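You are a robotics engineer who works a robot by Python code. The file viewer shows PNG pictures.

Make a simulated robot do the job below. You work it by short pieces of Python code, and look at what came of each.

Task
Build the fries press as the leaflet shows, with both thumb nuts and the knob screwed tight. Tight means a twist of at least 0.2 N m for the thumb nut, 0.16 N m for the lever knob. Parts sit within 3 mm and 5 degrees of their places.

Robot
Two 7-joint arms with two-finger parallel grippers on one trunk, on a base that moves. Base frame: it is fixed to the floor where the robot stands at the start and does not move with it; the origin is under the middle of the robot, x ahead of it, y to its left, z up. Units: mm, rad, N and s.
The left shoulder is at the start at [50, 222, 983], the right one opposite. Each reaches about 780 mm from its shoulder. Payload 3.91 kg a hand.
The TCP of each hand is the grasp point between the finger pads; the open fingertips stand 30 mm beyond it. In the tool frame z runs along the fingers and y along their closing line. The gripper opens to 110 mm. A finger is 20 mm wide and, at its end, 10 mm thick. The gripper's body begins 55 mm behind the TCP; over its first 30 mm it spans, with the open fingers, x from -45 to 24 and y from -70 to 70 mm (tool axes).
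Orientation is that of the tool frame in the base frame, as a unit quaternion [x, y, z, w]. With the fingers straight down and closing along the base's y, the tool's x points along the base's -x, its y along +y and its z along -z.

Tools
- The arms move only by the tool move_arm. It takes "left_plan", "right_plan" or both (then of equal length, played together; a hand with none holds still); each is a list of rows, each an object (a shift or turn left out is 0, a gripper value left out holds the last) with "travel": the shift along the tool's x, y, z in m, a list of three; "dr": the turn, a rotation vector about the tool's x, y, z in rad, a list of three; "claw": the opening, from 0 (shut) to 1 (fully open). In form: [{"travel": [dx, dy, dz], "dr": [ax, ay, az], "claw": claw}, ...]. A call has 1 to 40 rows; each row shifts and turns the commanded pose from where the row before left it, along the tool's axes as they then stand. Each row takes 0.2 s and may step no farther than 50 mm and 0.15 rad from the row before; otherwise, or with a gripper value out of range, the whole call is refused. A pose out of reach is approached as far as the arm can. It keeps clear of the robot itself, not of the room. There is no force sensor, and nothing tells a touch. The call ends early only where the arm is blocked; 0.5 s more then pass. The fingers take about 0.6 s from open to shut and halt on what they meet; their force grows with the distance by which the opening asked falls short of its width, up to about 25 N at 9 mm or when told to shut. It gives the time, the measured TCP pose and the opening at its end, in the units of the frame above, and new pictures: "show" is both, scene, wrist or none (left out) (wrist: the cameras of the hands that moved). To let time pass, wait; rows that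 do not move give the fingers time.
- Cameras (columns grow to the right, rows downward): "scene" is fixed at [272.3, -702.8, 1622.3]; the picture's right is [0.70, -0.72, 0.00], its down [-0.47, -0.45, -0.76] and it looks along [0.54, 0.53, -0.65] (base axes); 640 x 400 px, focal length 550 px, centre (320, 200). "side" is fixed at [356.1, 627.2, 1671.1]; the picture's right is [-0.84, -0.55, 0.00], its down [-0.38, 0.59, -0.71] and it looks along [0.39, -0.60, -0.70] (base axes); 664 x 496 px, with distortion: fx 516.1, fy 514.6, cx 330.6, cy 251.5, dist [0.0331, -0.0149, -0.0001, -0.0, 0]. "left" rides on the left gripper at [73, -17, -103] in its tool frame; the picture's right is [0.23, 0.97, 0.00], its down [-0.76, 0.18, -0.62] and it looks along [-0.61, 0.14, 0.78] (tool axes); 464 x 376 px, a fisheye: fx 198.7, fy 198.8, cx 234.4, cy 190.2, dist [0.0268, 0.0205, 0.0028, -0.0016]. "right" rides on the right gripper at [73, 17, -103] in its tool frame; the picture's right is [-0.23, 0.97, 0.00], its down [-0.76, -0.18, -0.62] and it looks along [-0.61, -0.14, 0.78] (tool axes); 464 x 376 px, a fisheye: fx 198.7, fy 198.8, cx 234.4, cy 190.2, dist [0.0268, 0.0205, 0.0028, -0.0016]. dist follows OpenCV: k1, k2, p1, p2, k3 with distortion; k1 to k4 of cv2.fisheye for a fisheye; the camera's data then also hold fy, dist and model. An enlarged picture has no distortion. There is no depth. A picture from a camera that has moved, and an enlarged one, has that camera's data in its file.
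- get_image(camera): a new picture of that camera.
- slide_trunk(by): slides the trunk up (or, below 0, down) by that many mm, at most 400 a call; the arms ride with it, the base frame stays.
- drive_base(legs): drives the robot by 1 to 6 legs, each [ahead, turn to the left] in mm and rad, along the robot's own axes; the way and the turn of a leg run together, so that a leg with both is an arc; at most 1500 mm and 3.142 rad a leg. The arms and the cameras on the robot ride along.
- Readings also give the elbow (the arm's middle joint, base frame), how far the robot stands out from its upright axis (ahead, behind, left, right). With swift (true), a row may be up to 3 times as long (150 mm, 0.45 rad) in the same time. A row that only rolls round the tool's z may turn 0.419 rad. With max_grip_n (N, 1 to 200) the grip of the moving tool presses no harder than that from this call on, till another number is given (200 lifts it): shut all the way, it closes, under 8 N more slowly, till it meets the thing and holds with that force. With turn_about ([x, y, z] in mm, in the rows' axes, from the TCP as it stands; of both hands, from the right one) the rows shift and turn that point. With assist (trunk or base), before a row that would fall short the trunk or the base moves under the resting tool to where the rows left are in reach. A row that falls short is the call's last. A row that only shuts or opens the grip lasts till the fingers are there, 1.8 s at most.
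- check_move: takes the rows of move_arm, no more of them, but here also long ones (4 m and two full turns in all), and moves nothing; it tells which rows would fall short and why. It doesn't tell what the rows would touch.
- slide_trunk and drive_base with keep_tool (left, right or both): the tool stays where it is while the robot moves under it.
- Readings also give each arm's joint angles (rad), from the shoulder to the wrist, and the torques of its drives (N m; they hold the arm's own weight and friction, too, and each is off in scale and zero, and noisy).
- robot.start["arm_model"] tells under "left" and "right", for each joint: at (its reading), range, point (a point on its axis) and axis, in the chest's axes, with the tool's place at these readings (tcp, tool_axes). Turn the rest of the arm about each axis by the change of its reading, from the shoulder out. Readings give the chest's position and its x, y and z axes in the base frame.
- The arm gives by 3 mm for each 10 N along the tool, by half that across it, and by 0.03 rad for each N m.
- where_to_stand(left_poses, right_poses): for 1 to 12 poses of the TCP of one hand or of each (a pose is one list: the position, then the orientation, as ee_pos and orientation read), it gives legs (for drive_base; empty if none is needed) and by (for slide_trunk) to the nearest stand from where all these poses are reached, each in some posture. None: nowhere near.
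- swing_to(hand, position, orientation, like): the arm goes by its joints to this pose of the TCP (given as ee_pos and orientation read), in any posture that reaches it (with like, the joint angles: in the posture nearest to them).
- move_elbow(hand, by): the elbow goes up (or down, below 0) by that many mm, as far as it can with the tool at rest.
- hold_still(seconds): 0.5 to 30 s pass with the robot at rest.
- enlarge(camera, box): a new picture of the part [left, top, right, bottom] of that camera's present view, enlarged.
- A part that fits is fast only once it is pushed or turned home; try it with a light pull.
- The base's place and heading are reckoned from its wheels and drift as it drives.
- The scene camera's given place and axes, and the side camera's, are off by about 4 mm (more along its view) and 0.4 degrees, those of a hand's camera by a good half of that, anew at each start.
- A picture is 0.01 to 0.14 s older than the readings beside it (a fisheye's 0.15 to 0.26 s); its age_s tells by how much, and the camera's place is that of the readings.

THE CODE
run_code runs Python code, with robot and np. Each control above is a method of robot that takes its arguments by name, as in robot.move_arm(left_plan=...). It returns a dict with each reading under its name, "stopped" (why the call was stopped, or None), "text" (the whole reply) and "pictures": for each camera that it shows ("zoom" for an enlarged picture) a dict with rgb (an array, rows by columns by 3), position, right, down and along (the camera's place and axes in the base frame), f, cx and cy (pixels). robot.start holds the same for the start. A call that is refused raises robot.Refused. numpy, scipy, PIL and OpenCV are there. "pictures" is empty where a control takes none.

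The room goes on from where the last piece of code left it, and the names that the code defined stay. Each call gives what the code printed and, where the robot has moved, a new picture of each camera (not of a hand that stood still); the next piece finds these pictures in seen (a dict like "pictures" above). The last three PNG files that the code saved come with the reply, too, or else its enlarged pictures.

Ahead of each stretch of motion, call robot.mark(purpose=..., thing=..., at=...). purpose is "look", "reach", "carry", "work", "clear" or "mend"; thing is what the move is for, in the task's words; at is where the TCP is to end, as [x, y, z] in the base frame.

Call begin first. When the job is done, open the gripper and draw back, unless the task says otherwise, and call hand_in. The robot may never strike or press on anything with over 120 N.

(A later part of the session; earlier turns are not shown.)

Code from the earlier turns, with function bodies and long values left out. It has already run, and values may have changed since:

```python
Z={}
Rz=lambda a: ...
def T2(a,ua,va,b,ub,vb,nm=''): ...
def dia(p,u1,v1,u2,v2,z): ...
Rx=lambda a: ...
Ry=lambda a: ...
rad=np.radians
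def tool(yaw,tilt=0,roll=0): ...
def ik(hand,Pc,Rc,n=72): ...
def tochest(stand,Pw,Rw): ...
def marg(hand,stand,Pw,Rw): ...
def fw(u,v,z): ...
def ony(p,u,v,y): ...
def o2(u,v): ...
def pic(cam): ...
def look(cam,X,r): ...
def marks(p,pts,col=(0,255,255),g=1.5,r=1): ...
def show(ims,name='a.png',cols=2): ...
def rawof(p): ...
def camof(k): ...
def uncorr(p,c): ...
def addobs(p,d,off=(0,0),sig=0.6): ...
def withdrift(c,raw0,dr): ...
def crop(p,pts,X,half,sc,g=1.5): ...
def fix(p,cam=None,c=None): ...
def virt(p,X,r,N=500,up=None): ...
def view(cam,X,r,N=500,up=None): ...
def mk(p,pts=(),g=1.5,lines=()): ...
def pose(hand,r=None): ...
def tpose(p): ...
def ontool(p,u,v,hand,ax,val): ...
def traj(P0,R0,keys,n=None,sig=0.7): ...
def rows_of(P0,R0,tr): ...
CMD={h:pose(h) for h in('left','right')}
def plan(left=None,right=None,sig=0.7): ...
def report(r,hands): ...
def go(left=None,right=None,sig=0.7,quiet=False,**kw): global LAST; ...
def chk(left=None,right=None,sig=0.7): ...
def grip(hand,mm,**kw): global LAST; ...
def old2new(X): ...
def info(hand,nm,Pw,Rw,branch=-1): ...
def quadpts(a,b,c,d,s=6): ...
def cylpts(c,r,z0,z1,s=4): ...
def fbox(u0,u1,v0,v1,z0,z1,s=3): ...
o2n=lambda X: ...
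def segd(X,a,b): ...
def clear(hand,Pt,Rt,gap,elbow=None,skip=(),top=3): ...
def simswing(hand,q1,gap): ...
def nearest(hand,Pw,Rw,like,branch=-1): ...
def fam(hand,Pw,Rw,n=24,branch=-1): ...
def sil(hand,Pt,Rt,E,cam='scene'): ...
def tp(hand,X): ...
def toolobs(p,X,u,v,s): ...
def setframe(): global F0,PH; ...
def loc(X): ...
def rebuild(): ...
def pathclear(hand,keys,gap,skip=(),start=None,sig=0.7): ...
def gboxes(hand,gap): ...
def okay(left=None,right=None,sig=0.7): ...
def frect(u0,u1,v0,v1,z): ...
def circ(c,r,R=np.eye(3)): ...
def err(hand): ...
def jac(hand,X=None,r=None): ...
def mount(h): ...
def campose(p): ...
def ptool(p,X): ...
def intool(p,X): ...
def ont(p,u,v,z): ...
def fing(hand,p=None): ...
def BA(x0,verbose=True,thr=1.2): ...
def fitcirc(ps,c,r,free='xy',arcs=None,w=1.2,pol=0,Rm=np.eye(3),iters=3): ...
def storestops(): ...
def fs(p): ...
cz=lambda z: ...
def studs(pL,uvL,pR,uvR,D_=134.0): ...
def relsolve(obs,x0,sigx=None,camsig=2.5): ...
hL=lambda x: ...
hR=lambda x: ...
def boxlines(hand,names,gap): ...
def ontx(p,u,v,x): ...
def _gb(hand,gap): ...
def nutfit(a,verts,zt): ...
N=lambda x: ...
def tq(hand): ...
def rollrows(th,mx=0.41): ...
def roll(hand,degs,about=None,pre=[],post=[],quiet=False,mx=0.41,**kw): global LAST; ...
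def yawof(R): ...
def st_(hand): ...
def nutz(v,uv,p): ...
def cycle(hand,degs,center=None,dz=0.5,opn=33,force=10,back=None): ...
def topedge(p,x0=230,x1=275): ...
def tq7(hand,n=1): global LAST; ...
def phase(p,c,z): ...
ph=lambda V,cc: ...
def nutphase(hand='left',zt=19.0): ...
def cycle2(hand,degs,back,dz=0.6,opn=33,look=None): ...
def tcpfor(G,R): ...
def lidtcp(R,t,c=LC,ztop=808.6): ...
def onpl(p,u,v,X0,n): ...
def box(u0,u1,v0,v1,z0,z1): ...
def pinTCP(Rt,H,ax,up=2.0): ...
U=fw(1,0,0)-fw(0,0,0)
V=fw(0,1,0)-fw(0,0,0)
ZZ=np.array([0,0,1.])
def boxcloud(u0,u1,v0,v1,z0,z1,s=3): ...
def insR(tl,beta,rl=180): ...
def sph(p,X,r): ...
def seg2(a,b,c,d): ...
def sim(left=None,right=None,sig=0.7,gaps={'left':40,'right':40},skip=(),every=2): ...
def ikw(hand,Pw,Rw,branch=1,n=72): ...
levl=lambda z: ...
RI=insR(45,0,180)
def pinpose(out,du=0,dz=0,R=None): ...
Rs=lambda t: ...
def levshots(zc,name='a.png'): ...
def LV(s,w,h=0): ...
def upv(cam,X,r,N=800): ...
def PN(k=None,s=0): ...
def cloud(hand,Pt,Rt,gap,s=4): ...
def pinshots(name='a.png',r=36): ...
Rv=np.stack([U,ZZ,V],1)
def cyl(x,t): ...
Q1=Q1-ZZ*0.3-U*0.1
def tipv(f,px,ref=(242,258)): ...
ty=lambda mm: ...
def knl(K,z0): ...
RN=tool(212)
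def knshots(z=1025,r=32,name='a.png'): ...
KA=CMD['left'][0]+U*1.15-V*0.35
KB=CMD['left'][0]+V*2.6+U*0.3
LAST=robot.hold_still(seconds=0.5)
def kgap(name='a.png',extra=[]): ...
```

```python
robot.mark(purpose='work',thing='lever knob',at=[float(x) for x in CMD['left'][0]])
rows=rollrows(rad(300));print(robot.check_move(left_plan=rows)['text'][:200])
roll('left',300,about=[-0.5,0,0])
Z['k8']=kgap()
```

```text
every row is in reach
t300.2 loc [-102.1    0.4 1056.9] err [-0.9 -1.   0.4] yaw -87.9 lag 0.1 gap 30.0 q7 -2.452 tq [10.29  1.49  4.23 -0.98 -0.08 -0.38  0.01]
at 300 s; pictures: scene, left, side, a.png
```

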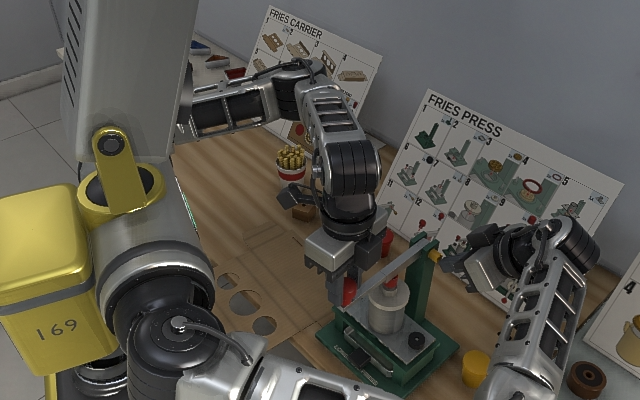

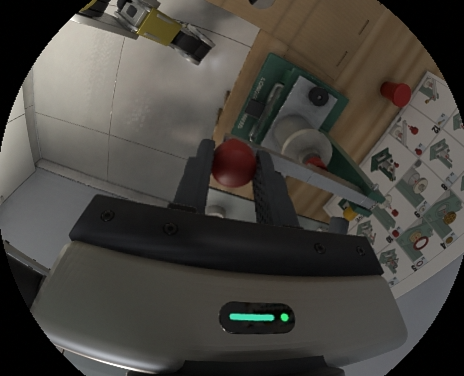

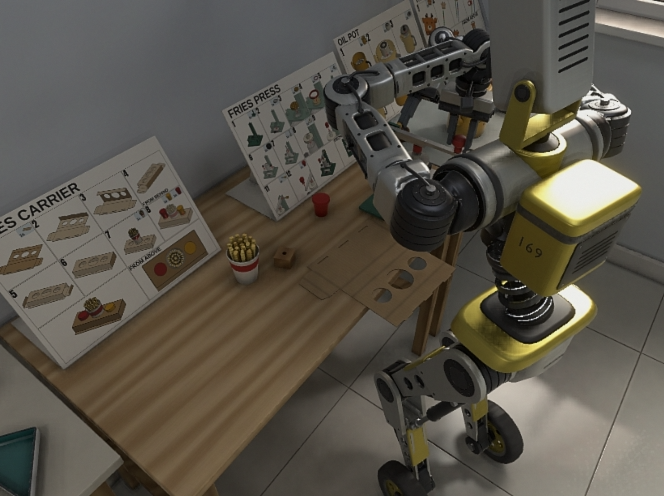

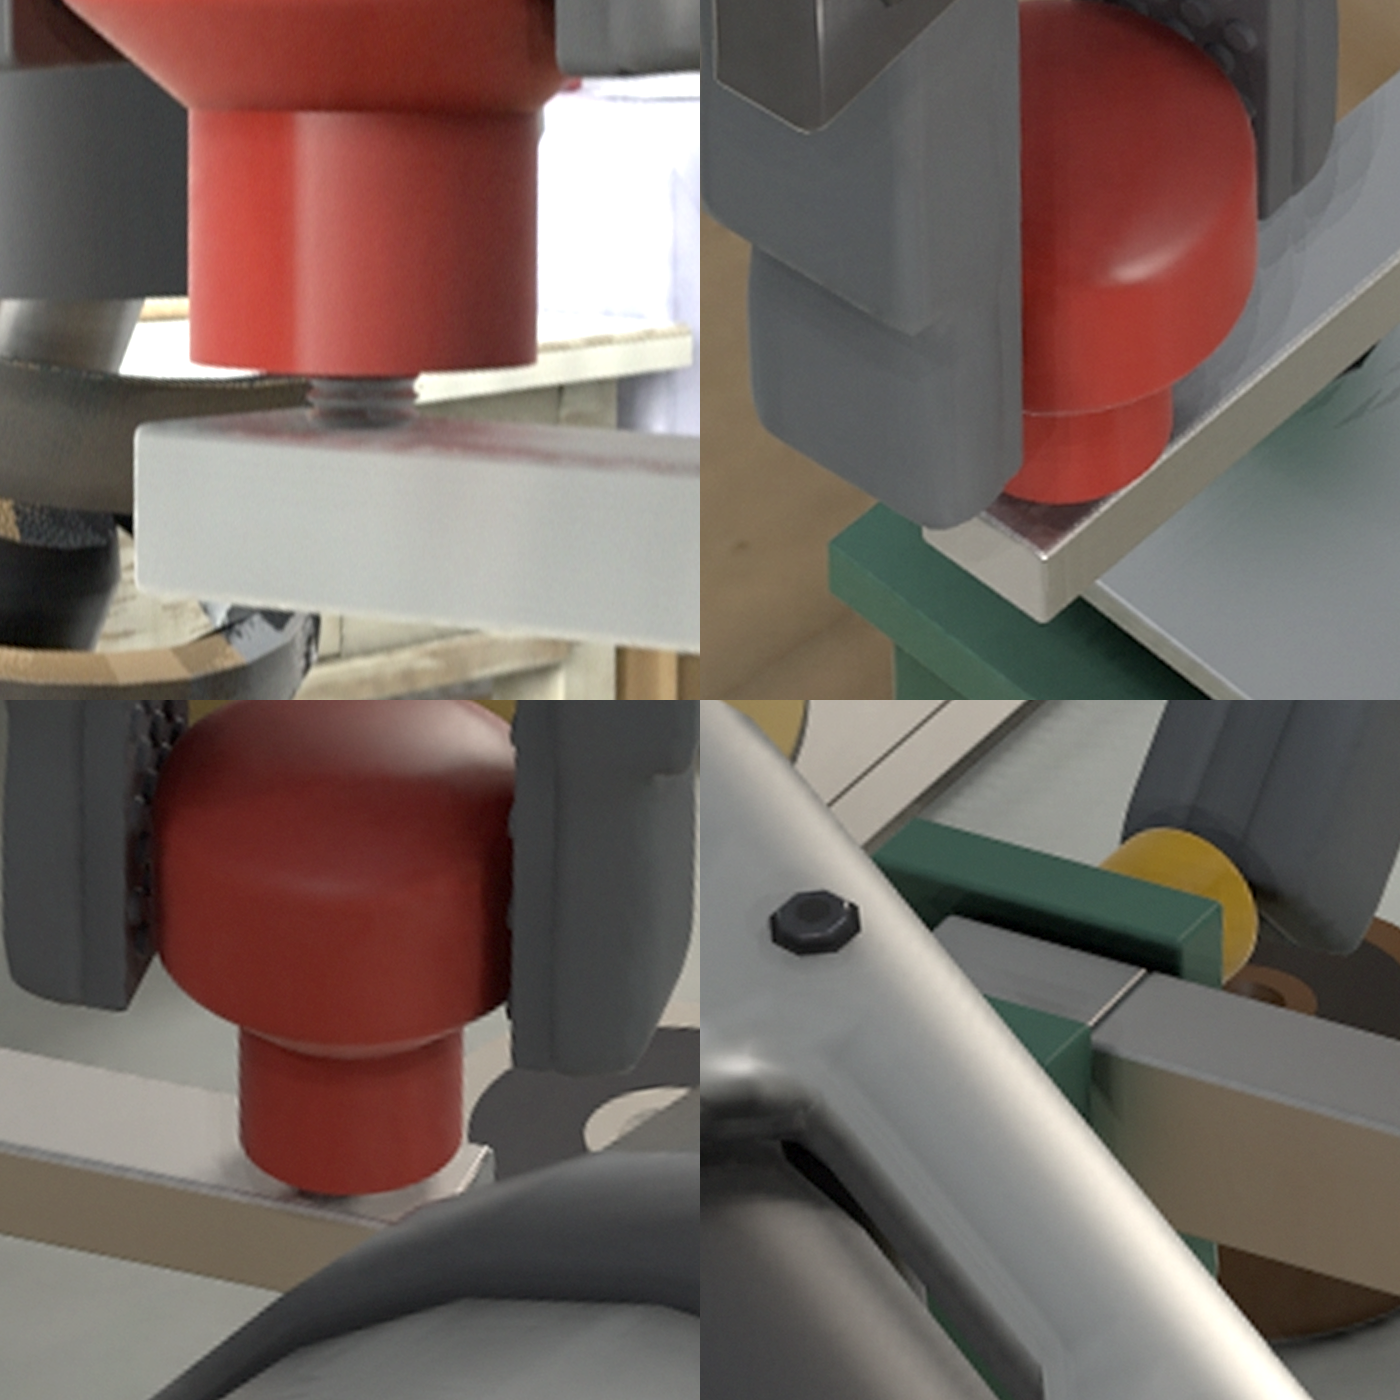

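```python
def stroke(back,degs,shift=(0,0,0),opn=41,mx=0.41,pitch=1.0):
    global LAST
    Pc,Rc=CMD['left'];rows=[]
    if back: rows=[{'claw':opn/110}]+rollrows(-rad(back))+[{'claw':0.0}];Rc=Rc@Rz(-rad(back))
    tr=rollrows(rad(degs),mx);tot=np.array(shift,float)-ZZ*pitch*degs/360
    for r_ in tr:
        k=r_['dr'][2]/rad(degs);r_['travel']=[float(v) for v in Rc.T@tot*k/1000];Rc=Rc@Rz(r_['dr'][2])
    LAST=robot.move_arm(left_plan=rows+tr);CMD['left']=(Pc+tot,Rc);st_('left')
    if LAST['stopped']: print(LAST['text'][:500]);CMD['left']=pose('left');raise RuntimeError('stopped')
stroke(300,300,V*1.0)
d1=view('right',fw(-100.5,-1,1014),18,700,up=ZZ);b1=view('scene',fw(-100.5,-1,1020),28,700)
stroke(300,300)
Z['k9']=kgap(extra=[mk(d1,g=2),mk(b1)])
```

```text
t307.5 loc [-100.3    2.  1056.6] err [ 1.  -0.5  0.9] yaw -88.4 lag -0.4 gap 30.0 q7 -2.468 tq [11.45  1.46  4.34 -1.71 -0.53  0.2   0.07]
t314.7 loc [-101.     2.2 1054.4] err [ 0.3 -0.2 -0.4] yaw -88.2 lag -0.2 gap 30.0 q7 -2.459 tq [11.81  1.08  3.67 -1.42 -0.25 -0.09  0.06]
at 315 s; pictures: scene, left, side
```

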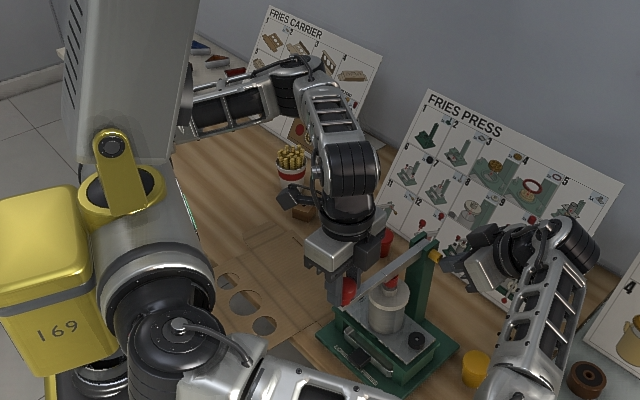

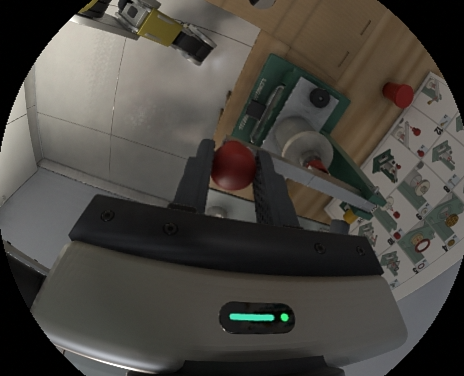

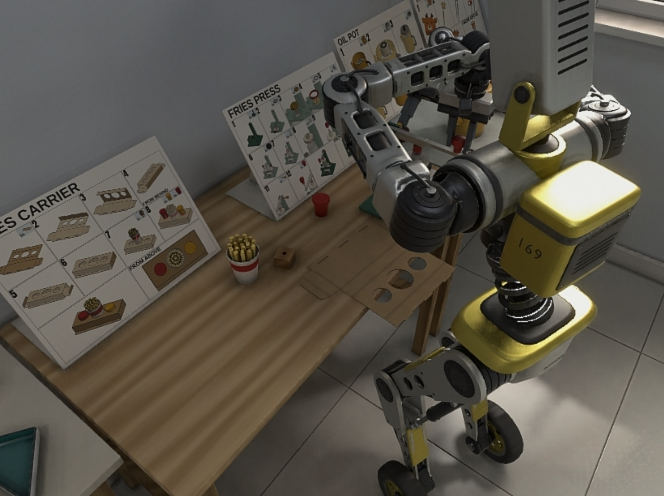

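```python
d,b,c,e=Z['k9']
a=view('left',tp('left',[0,0,25]),35,700)
kc=lambda p:[[ptool(p,[-1+r*np.cos(t),.7+r*np.sin(t),z]) for t in np.linspace(0,6.29,50)] for r,z in((16,13.5),(16,27),(8.8,46))]
show([mk(d1,g=2),mk(d,g=2),mk(b),mk(a,lines=kc(a))],'a.png',2)
```

```text
at 315 s; pictures: a.png
```

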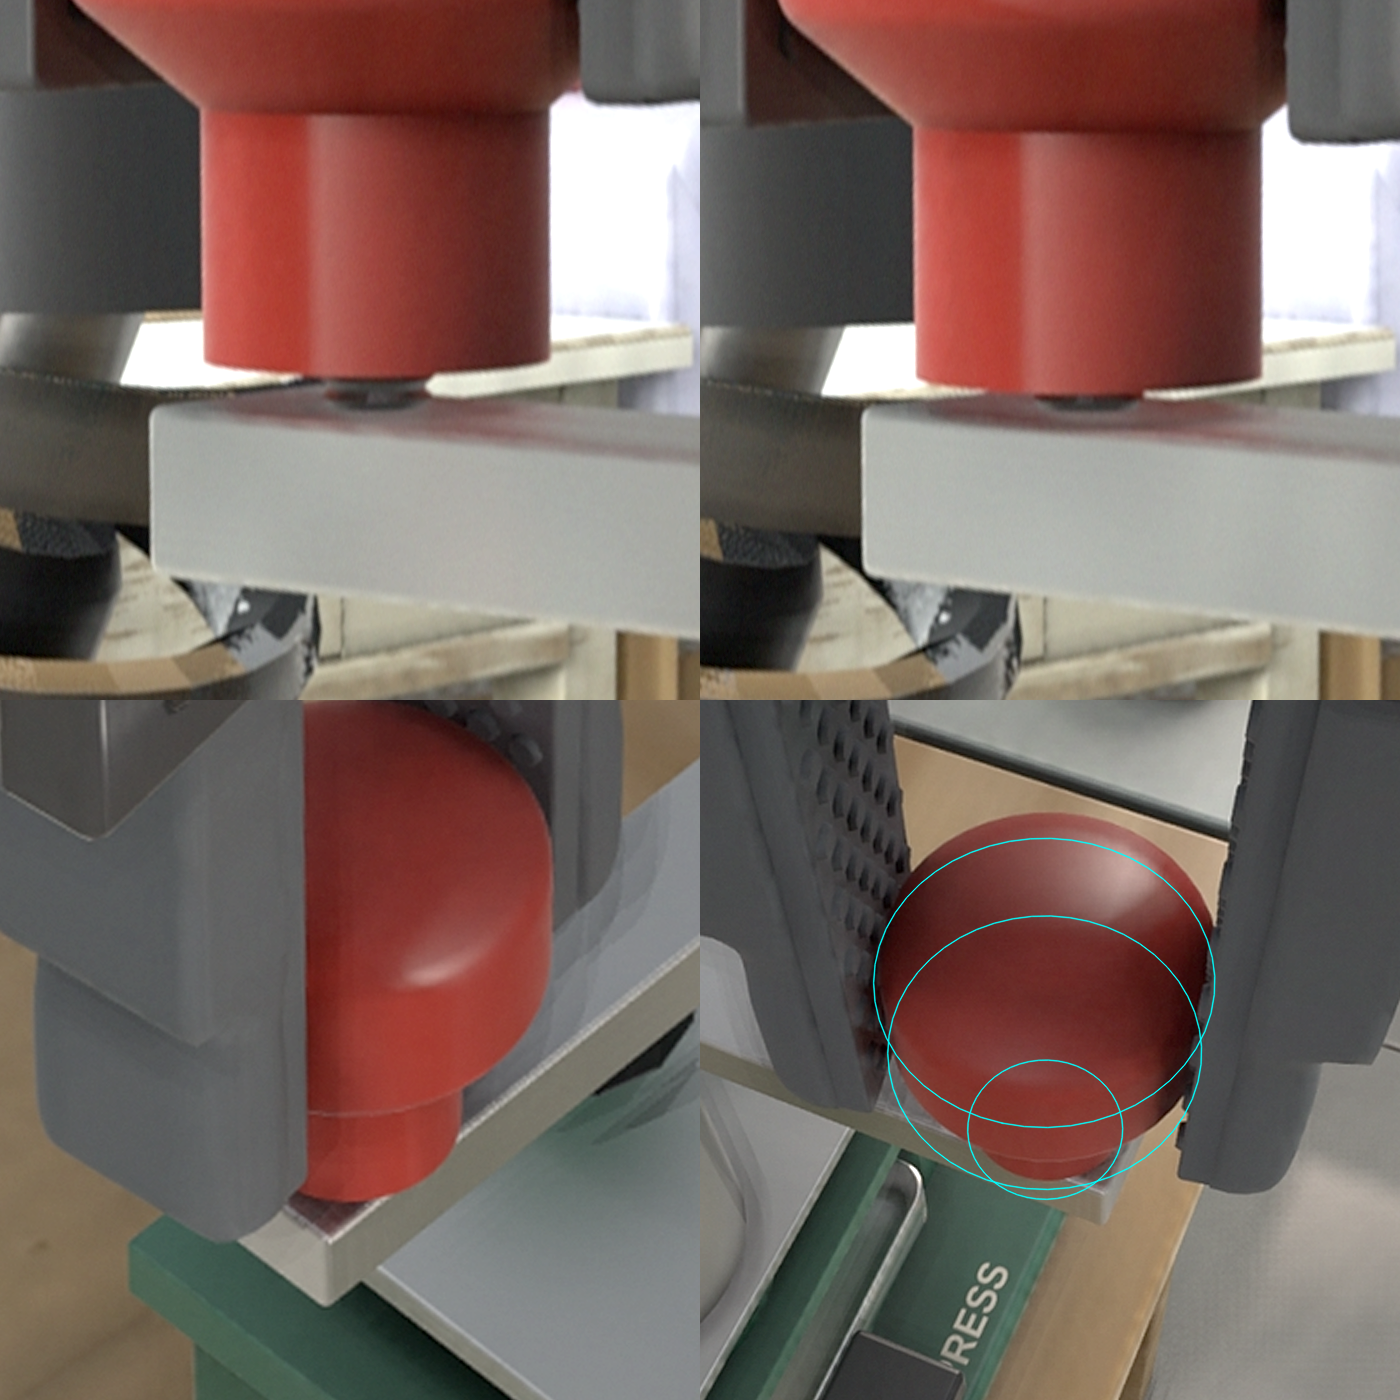

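```python
stroke(300,240,pitch=0.8)
base=[]
for k in range(3):
    if LAST['left_joint torques'][6]<-0.1: break
    stroke(0,20,pitch=0.8)
d=view('right',fw(-100.5,-1,1014),18,700,up=ZZ);b=view('scene',fw(-100.5,-1,1020),28,700)
show([mk(d,g=2),mk(b)],'a.png',2)
```

```text
t321.6 loc [-102.8    1.7 1053.7] err [-1.5 -0.6 -0.6] yaw -28.2 lag -0.2 gap 30.0 q7 -1.428 tq [11.99  2.95  4.15 -2.66 -0.73  0.43  0.04]
t322.2 loc [-102.4    1.5 1054. ] err [-1.1 -0.8 -0.3] yaw -48.3 lag -0.3 gap 30.0 q7 -1.773 tq [11.84  2.2   4.38 -2.41 -0.81  0.32  0.07]
t322.8 loc [-101.3    2.4 1053.5] err [-0.  -0.  -0.7] yaw -68.1 lag -0.1 gap 30.0 q7 -2.114 tq [11.98  1.8   4.35 -2.15 -0.46  0.22  0.04]
t323.6 loc [-101.2    2.2 1053. ] err [ 0.1 -0.2 -1.2] yaw -88.4 lag -0.4 gap 30.0 q7 -2.463 tq [11.6   2.27  5.   -1.9  -0.34  0.05 -0.02]
at 324 s; pictures: scene, side, a.png
```

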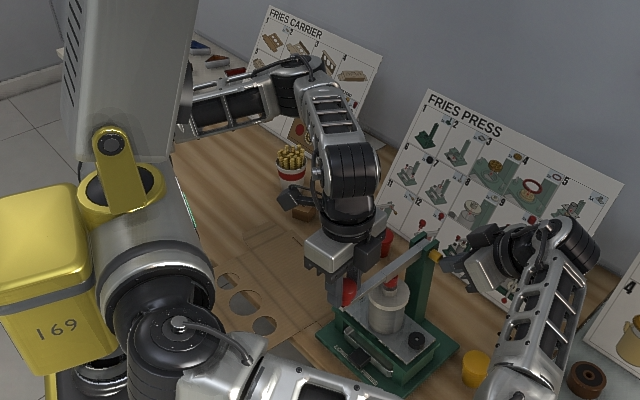

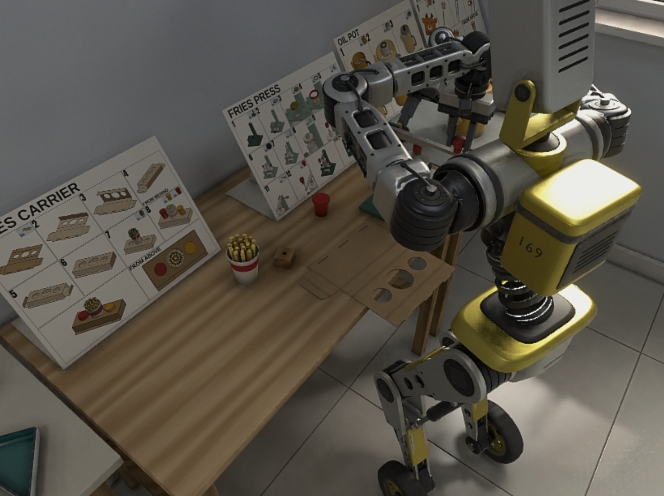

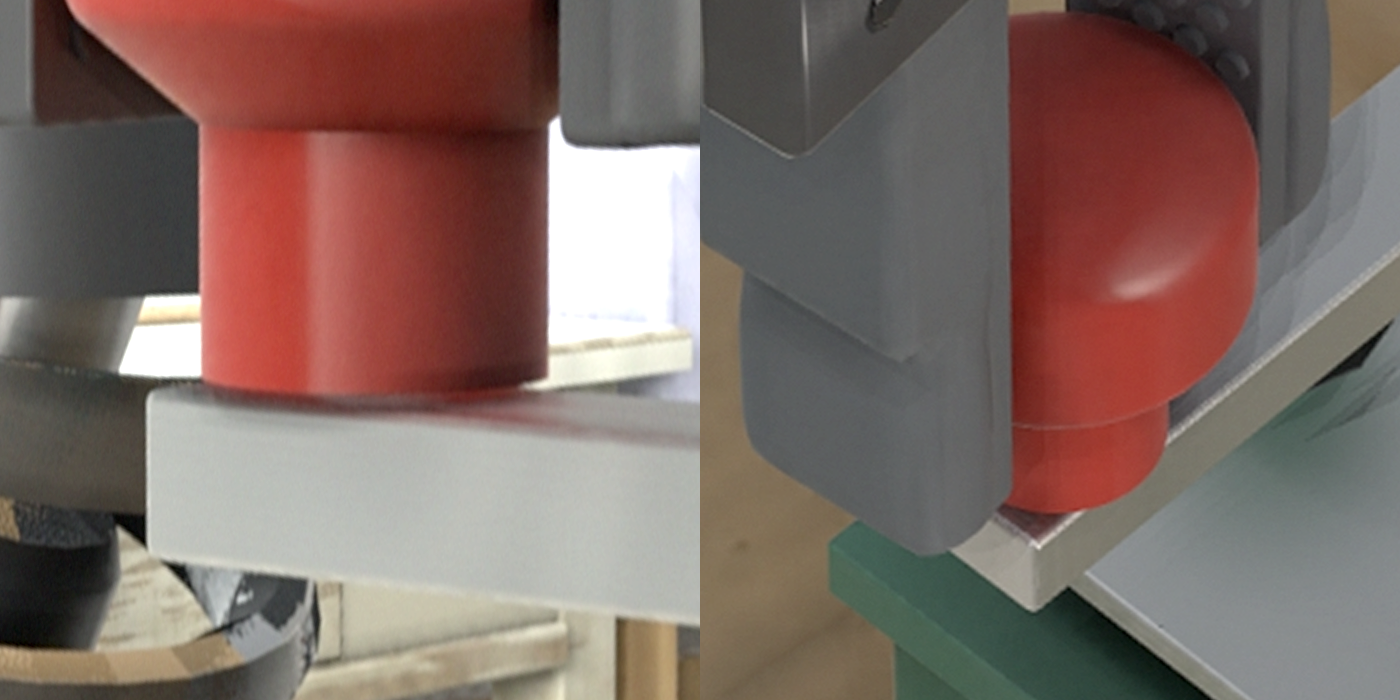

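```python
Pc,Rc=CMD['left'];rw=rollrows(-rad(280));sh=-U*1.0
for r_ in rw:
    r_['travel']=[float(v) for v in Rc.T@sh*(r_['dr'][2]/-rad(280))/1000];Rc=Rc@Rz(r_['dr'][2])
tr=rollrows(rad(45))
for r_ in tr: Rc=Rc@Rz(r_['dr'][2])
LAST=robot.move_arm(left_plan=[{'claw':41/110}]+rw+[{'claw':0.0}]+tr);CMD['left']=(Pc+sh,Rc);st_('left')
tot=45
while tot<135 and LAST['left_joint torques'][6]>-0.09:
    stroke(0,15,pitch=1.0);tot+=15
print('turned',tot)
d=view('right',fw(-100.5,-1,1014),18,700,up=ZZ);b=view('scene',fw(-100.5,-1,1020),28,700)
show([mk(d,g=2),mk(b)],'a.png',2)
```

```text
t328.4 loc [-101.3    1.6 1054.3] err [ 1.  -0.9  0.1] yaw 147.0 lag 0.0 gap 30.8 q7 1.525 tq [10.54  3.17  4.36 -2.69  0.   -0.37  0.02]
t329.1 loc [-101.4    1.7 1054.5] err [ 0.9 -0.8  0.4] yaw 131.9 lag -0.1 gap 30.8 q7 1.281 tq [10.62  3.33  4.57 -2.64 -0.01 -0.18  0.11]
t329.6 loc [-101.6    1.7 1054.3] err [ 0.7 -0.8  0.2] yaw 117.1 lag 0.1 gap 30.8 q7 1.038 tq [10.87  3.03  4.29 -2.14  0.08 -0.37  0.01]
t330.1 loc [-101.8    2.  1054.4] err [ 0.5 -0.5  0.4] yaw 101.9 lag -0.1 gap 30.8 q7 0.784 tq [10.4   2.31  4.16 -2.73  0.27 -0.4   0.02]
t330.7 loc [-101.4    2.5 1053.2] err [ 0.9 -0.  -0.8] yaw 87.1 lag 0.1 gap 30.8 q7 0.541 tq [10.01  2.01  4.24 -2.4   0.23 -0.2   0.06]
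t331.2 loc [-101.3    2.6 1052.9] err [ 1.   0.1 -1.1] yaw 71.9 lag -0.1 gap 30.7 q7 0.283 tq [10.14  2.44  4.41 -1.8   0.2  -0.26  0.07]
t331.8 loc [-101.2    2.6 1053. ] err [ 1.1  0.1 -0.9] yaw 56.9 lag -0.1 gap 30.7 q7 0.03 tq [11.22  1.8   5.09 -2.16  0.17 -0.15  0.06]
turned 135
at 332 s; pictures: scene, left, side, a.png
```

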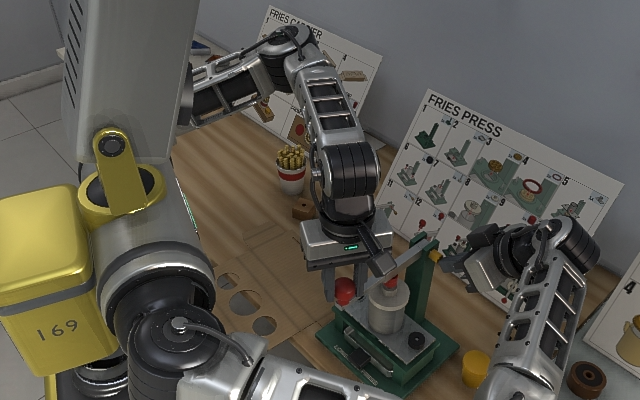

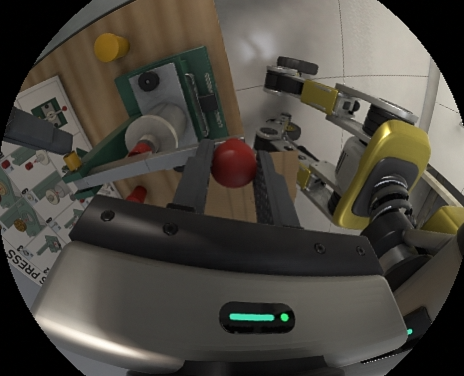

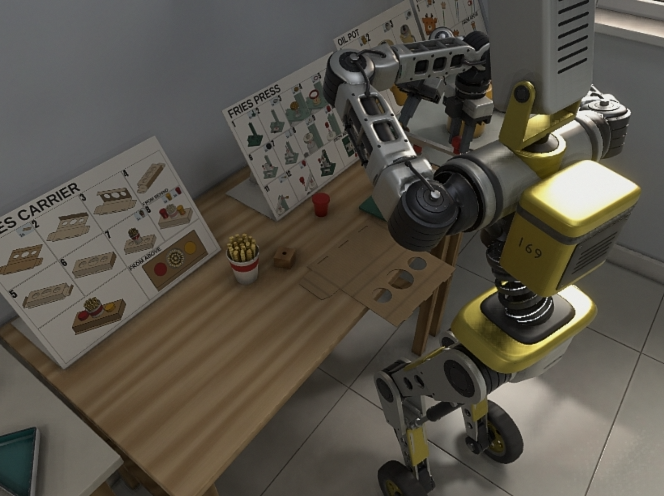

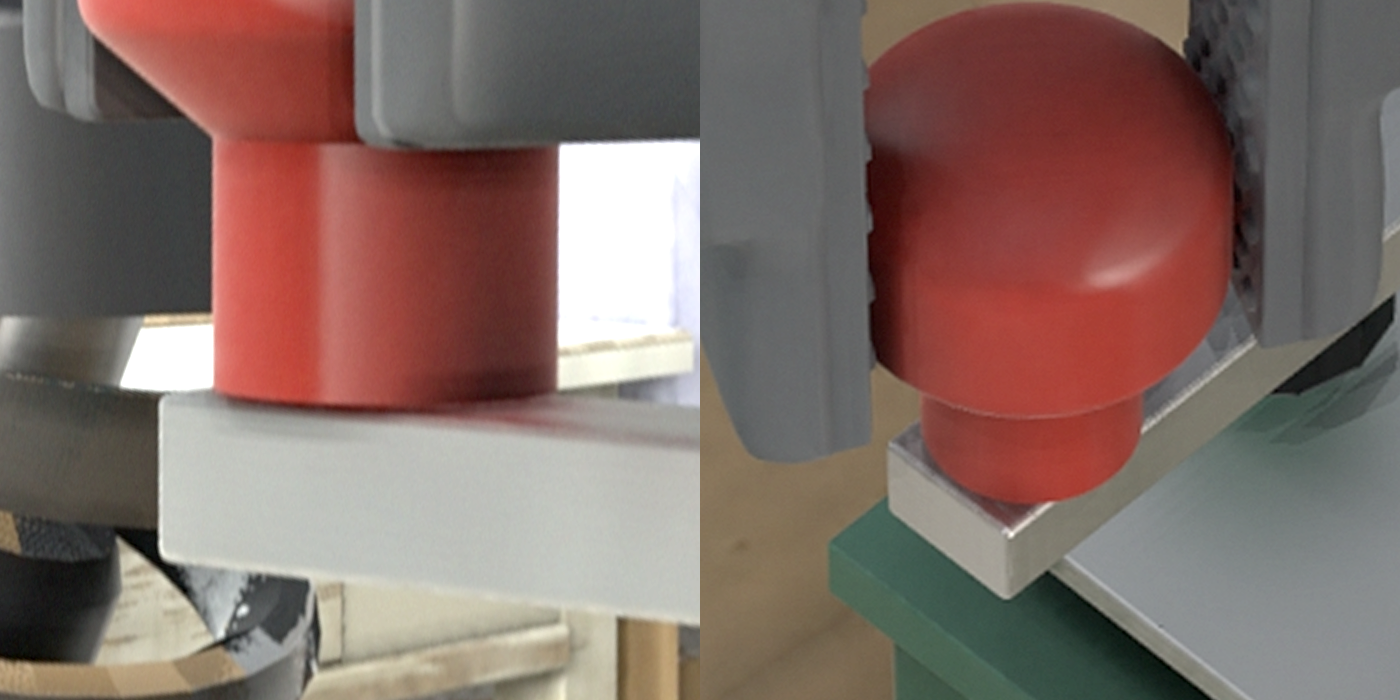

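```python
while tot<265 and LAST['left_joint torques'][6]>-0.1:
    stroke(0,10,pitch=0.0);tot+=10
print('turned',tot)
d=view('right',fw(-100.5,-1,1014),18,700,up=ZZ);b=view('scene',fw(-10,0,1005),115,700)
show([mk(d,g=2),mk(b)],'a.png',2)
```

```text
t332.4 loc [-101.2    2.7 1053.2] err [ 1.2  0.2 -0.7] yaw 47.0 lag 0.0 gap 30.7 q7 -0.136 tq [11.1   1.87  4.93 -1.72  0.04 -0.18  0.04]
t332.9 loc [-101.     2.7 1053.4] err [ 1.4  0.2 -0.5] yaw 37.2 lag 0.2 gap 30.7 q7 -0.305 tq [11.06  1.36  4.83 -1.47  0.28 -0.25  0.07]
t333.4 loc [-101.     2.7 1052.9] err [ 1.4  0.2 -1. ] yaw 27.3 lag 0.3 gap 30.7 q7 -0.473 tq [11.02  1.39  5.29 -1.72  0.17 -0.15  0.06]
t334.1 loc [-101.2    2.1 1053.3] err [ 1.1 -0.4 -0.6] yaw 17.0 lag 0.0 gap 30.7 q7 -0.649 tq [10.93  1.26  4.71 -1.54  0.34 -0.26  0.03]
t334.7 loc [-101.     2.1 1053.1] err [ 1.3 -0.4 -0.8] yaw 7.0 lag -0.0 gap 30.7 q7 -0.82 tq [11.5   0.89  4.4  -1.19 -0.05 -0.2  -0.01]
t335.3 loc [-101.     2.3 1052.9] err [ 1.3 -0.2 -1. ] yaw -3.0 lag 0.0 gap 30.7 q7 -0.988 tq [11.33  1.18  5.06 -1.95  0.18 -0.14  0.05]
t335.9 loc [-101.5    2.7 1053.2] err [ 0.9  0.2 -0.7] yaw -12.7 lag 0.3 gap 30.7 q7 -1.159 tq [11.49  1.14  4.34 -1.77  0.02 -0.11  0.  ]
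t336.5 loc [-101.2    2.9 1052.9] err [ 1.2  0.4 -1. ] yaw -22.8 lag 0.2 gap 30.7 q7 -1.326 tq [12.3   1.04  4.25 -1.45  0.01 -0.19 -0.03]
t337.2 loc [-100.7    1.7 1054.1] err [ 1.6 -0.9  0.2] yaw -32.9 lag 0.1 gap 30.7 q7 -1.501 tq [11.01  0.37  4.97 -1.04 -0.04 -0.32 -0.05]
t337.8 loc [-100.5    1.8 1052.9] err [ 1.8 -0.8 -1. ] yaw -42.7 lag 0.3 gap 30.7 q7 -1.672 tq [11.43  1.17  5.08 -0.89 -0.15 -0.39 -0.09]
t338.4 loc [-101.2    3.4 1053.3] err [ 1.2  0.9 -0.6] yaw -52.3 lag 0.7 gap 30.8 q7 -1.838 tq [11.5   0.17  5.33 -1.22 -0.08 -0.48 -0.31]
turned 245
at 338 s; pictures: scene, left, side, a.png
```

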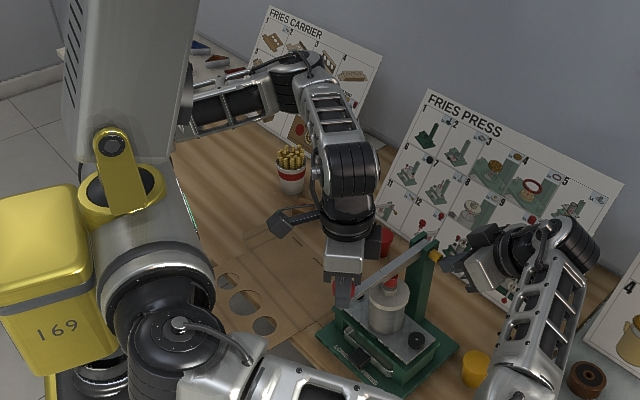

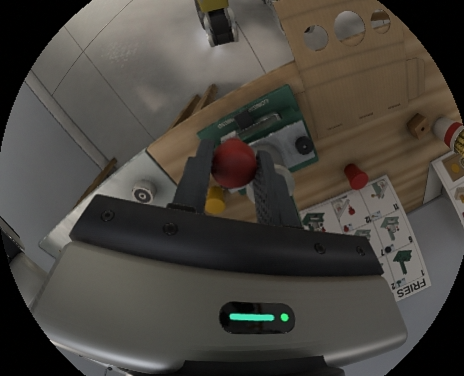

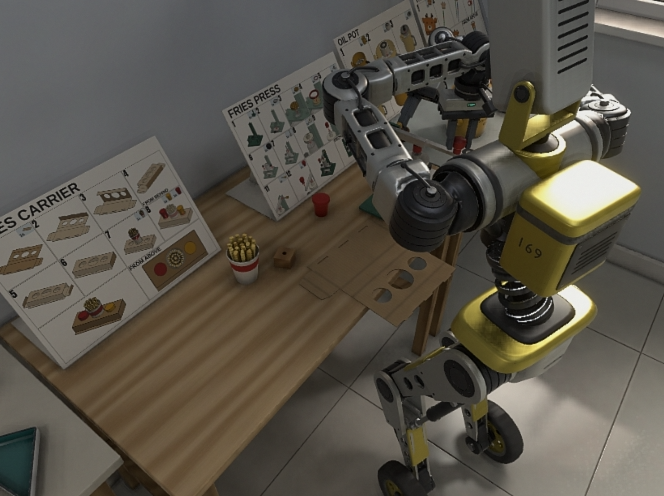

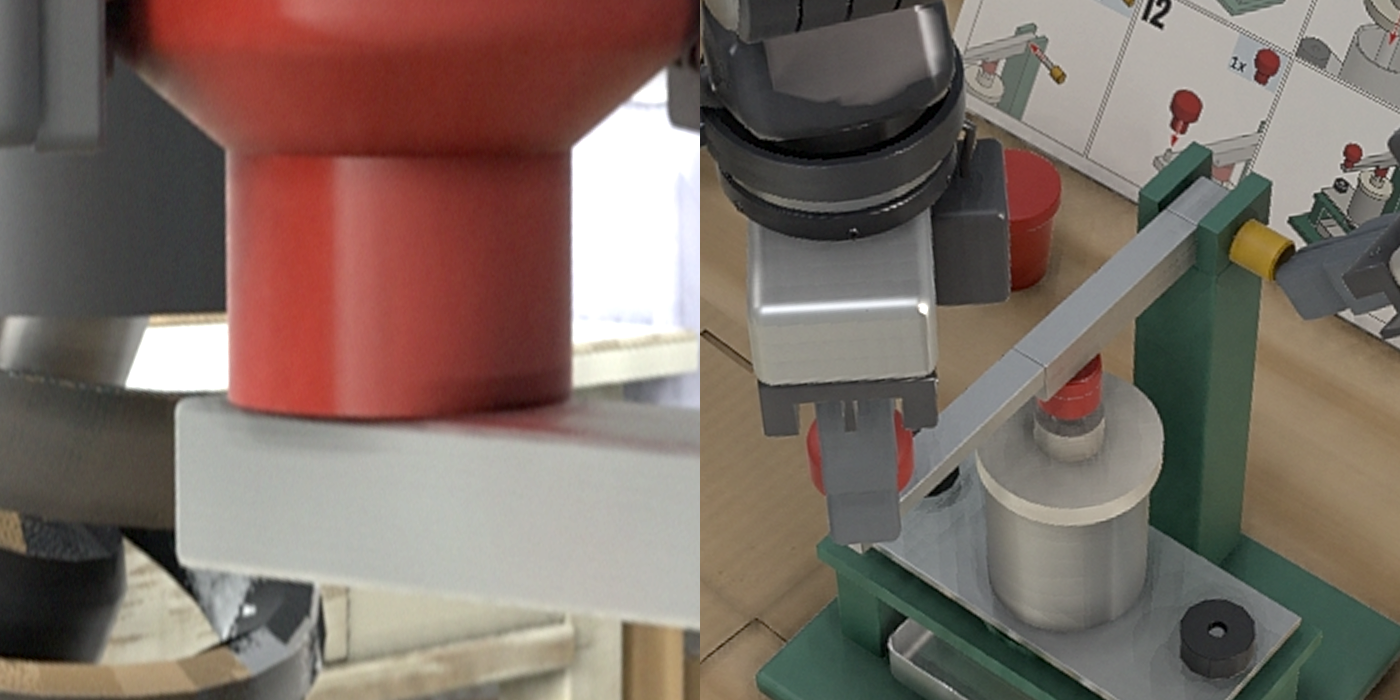

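```python
LAST=robot.hold_still(seconds=0.5);st_('left')
b=view('scene',fw(-100.5,0,1020),30,800);c=view('side',fw(-100.5,0,1020),30,800);e=view('scene',fw(65,-5,1003),40,800);f=view('side',fw(65,0,1003),40,800)
nom=[[fw(84,6.6,1009.7),fw(84,-6.6,1009.7),fw(-110,-6.6,1009.7),fw(-110,6.6,1009.7),fw(84,6.6,1009.7)],circ(fw(-100.4,0,1009.7),8.8),circ(fw(-100.4,0,1028.8),16)]
hd=[circ(fw(74.8,-17,1001.2),8,Rv),circ(fw(74.8,-32.5,1001.2),8,Rv)]
show([mk(b,lines=nom),mk(c,lines=nom),mk(e,lines=nom+hd),mk(f,lines=nom+hd)],'a.png',2)
```

```text
t338.9 loc [-101.3    3.3 1053.3] err [ 1.1  0.8 -0.6] yaw -52.3 lag 0.7 gap 30.7 q7 -1.836 tq [12.33  0.25  5.57 -0.6  -0.01 -0.55 -0.25]
at 339 s; pictures: scene, side, a.png
```

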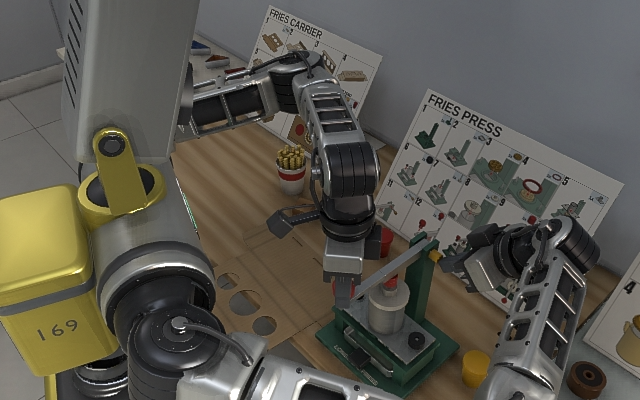

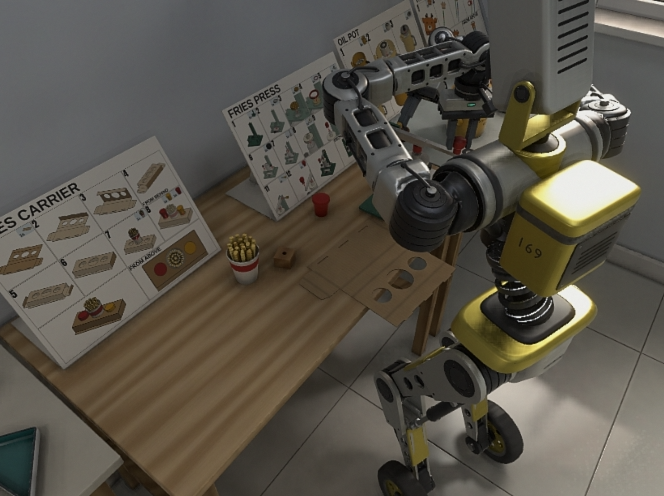

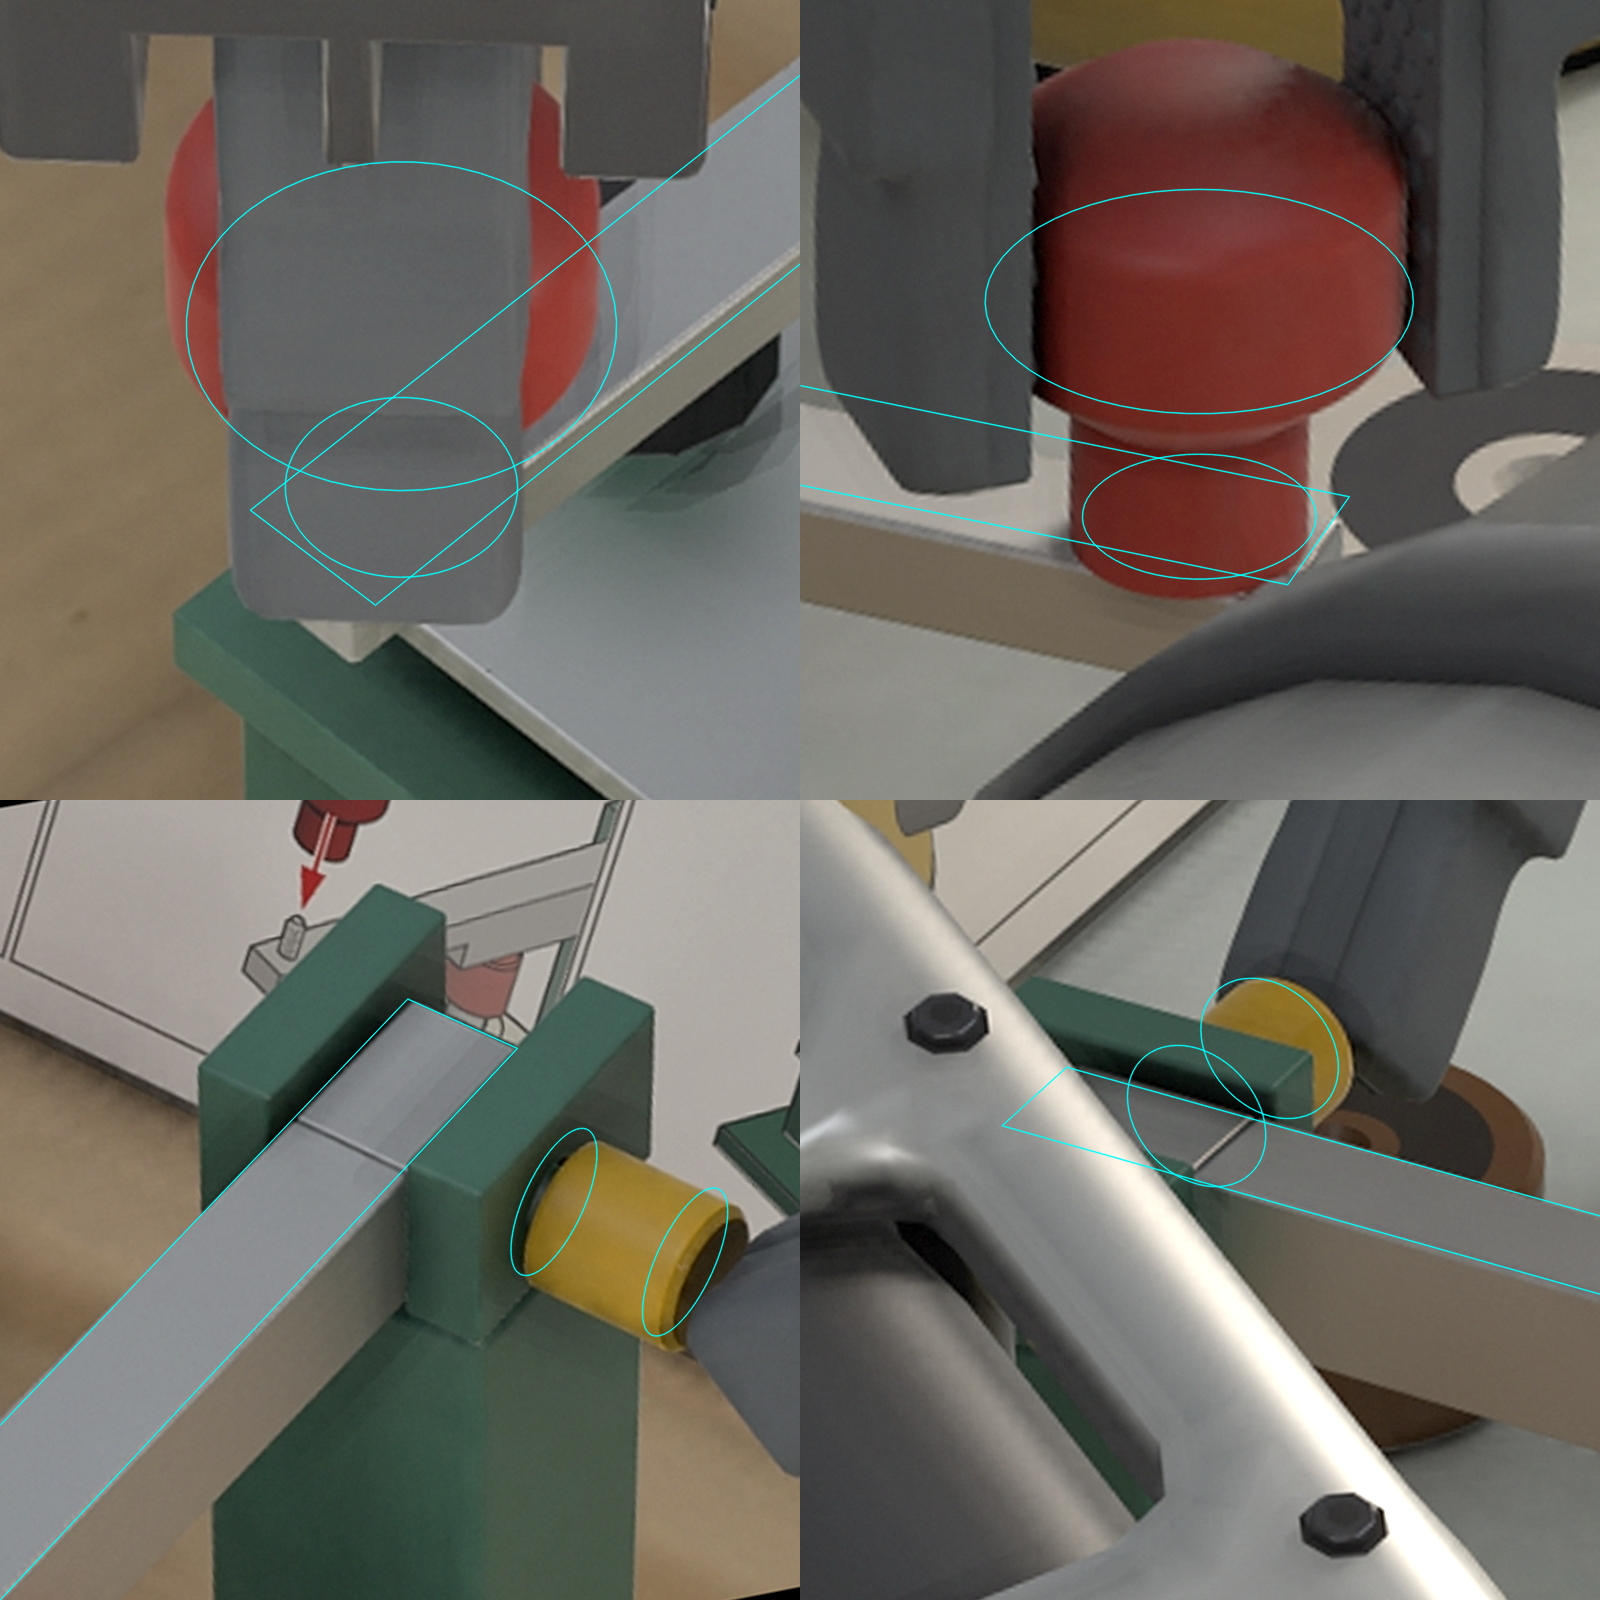

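```python
robot.mark(purpose='work',thing='pin',at=[float(x) for x in Q1+V*27])
Pc,Rc=CMD['left']
go([(Pc-V*1.8,Rc@Rz(-rad(0.7)),1.0)],[(Q1+V*29.5,RI,2)],sig=0.4,quiet=True);LAST=robot.hold_still(seconds=0.5);st_('left');st_('right')
def finshots(name='a.png'):
    b=view('scene',fw(-100.5,0,1020),30,800);c=view('side',fw(-100.5,0,1020),30,800);e=view('scene',fw(65,-5,1003),40,800);f=view('side',fw(65,0,1003),40,800)
    show([mk(b,lines=nom),mk(c,lines=nom),mk(e,lines=nom+hd),mk(f,lines=nom+hd)],name,2);return b,c,e,f
Z['f1']=finshots()
```

```text
t340.2 loc [-102.4    0.3 1053.7] err [-0.1 -0.3 -0.2] yaw -51.8 lag 0.5 gap 30.7 q7 -1.834 tq [11.57  1.13  4.92 -0.94 -0.01 -0.43 -0.06]
t340.2 loc [  74.   -59.9 1014.4] err [-1.4 -0.6 -1.9] yaw 86.1 lag 0.1 gap 0.0 q7 1.93 tq [14.13 -0.29  5.18  1.31  0.92 -0.32  0.02]
at 340 s; pictures: scene, side, a.png
```

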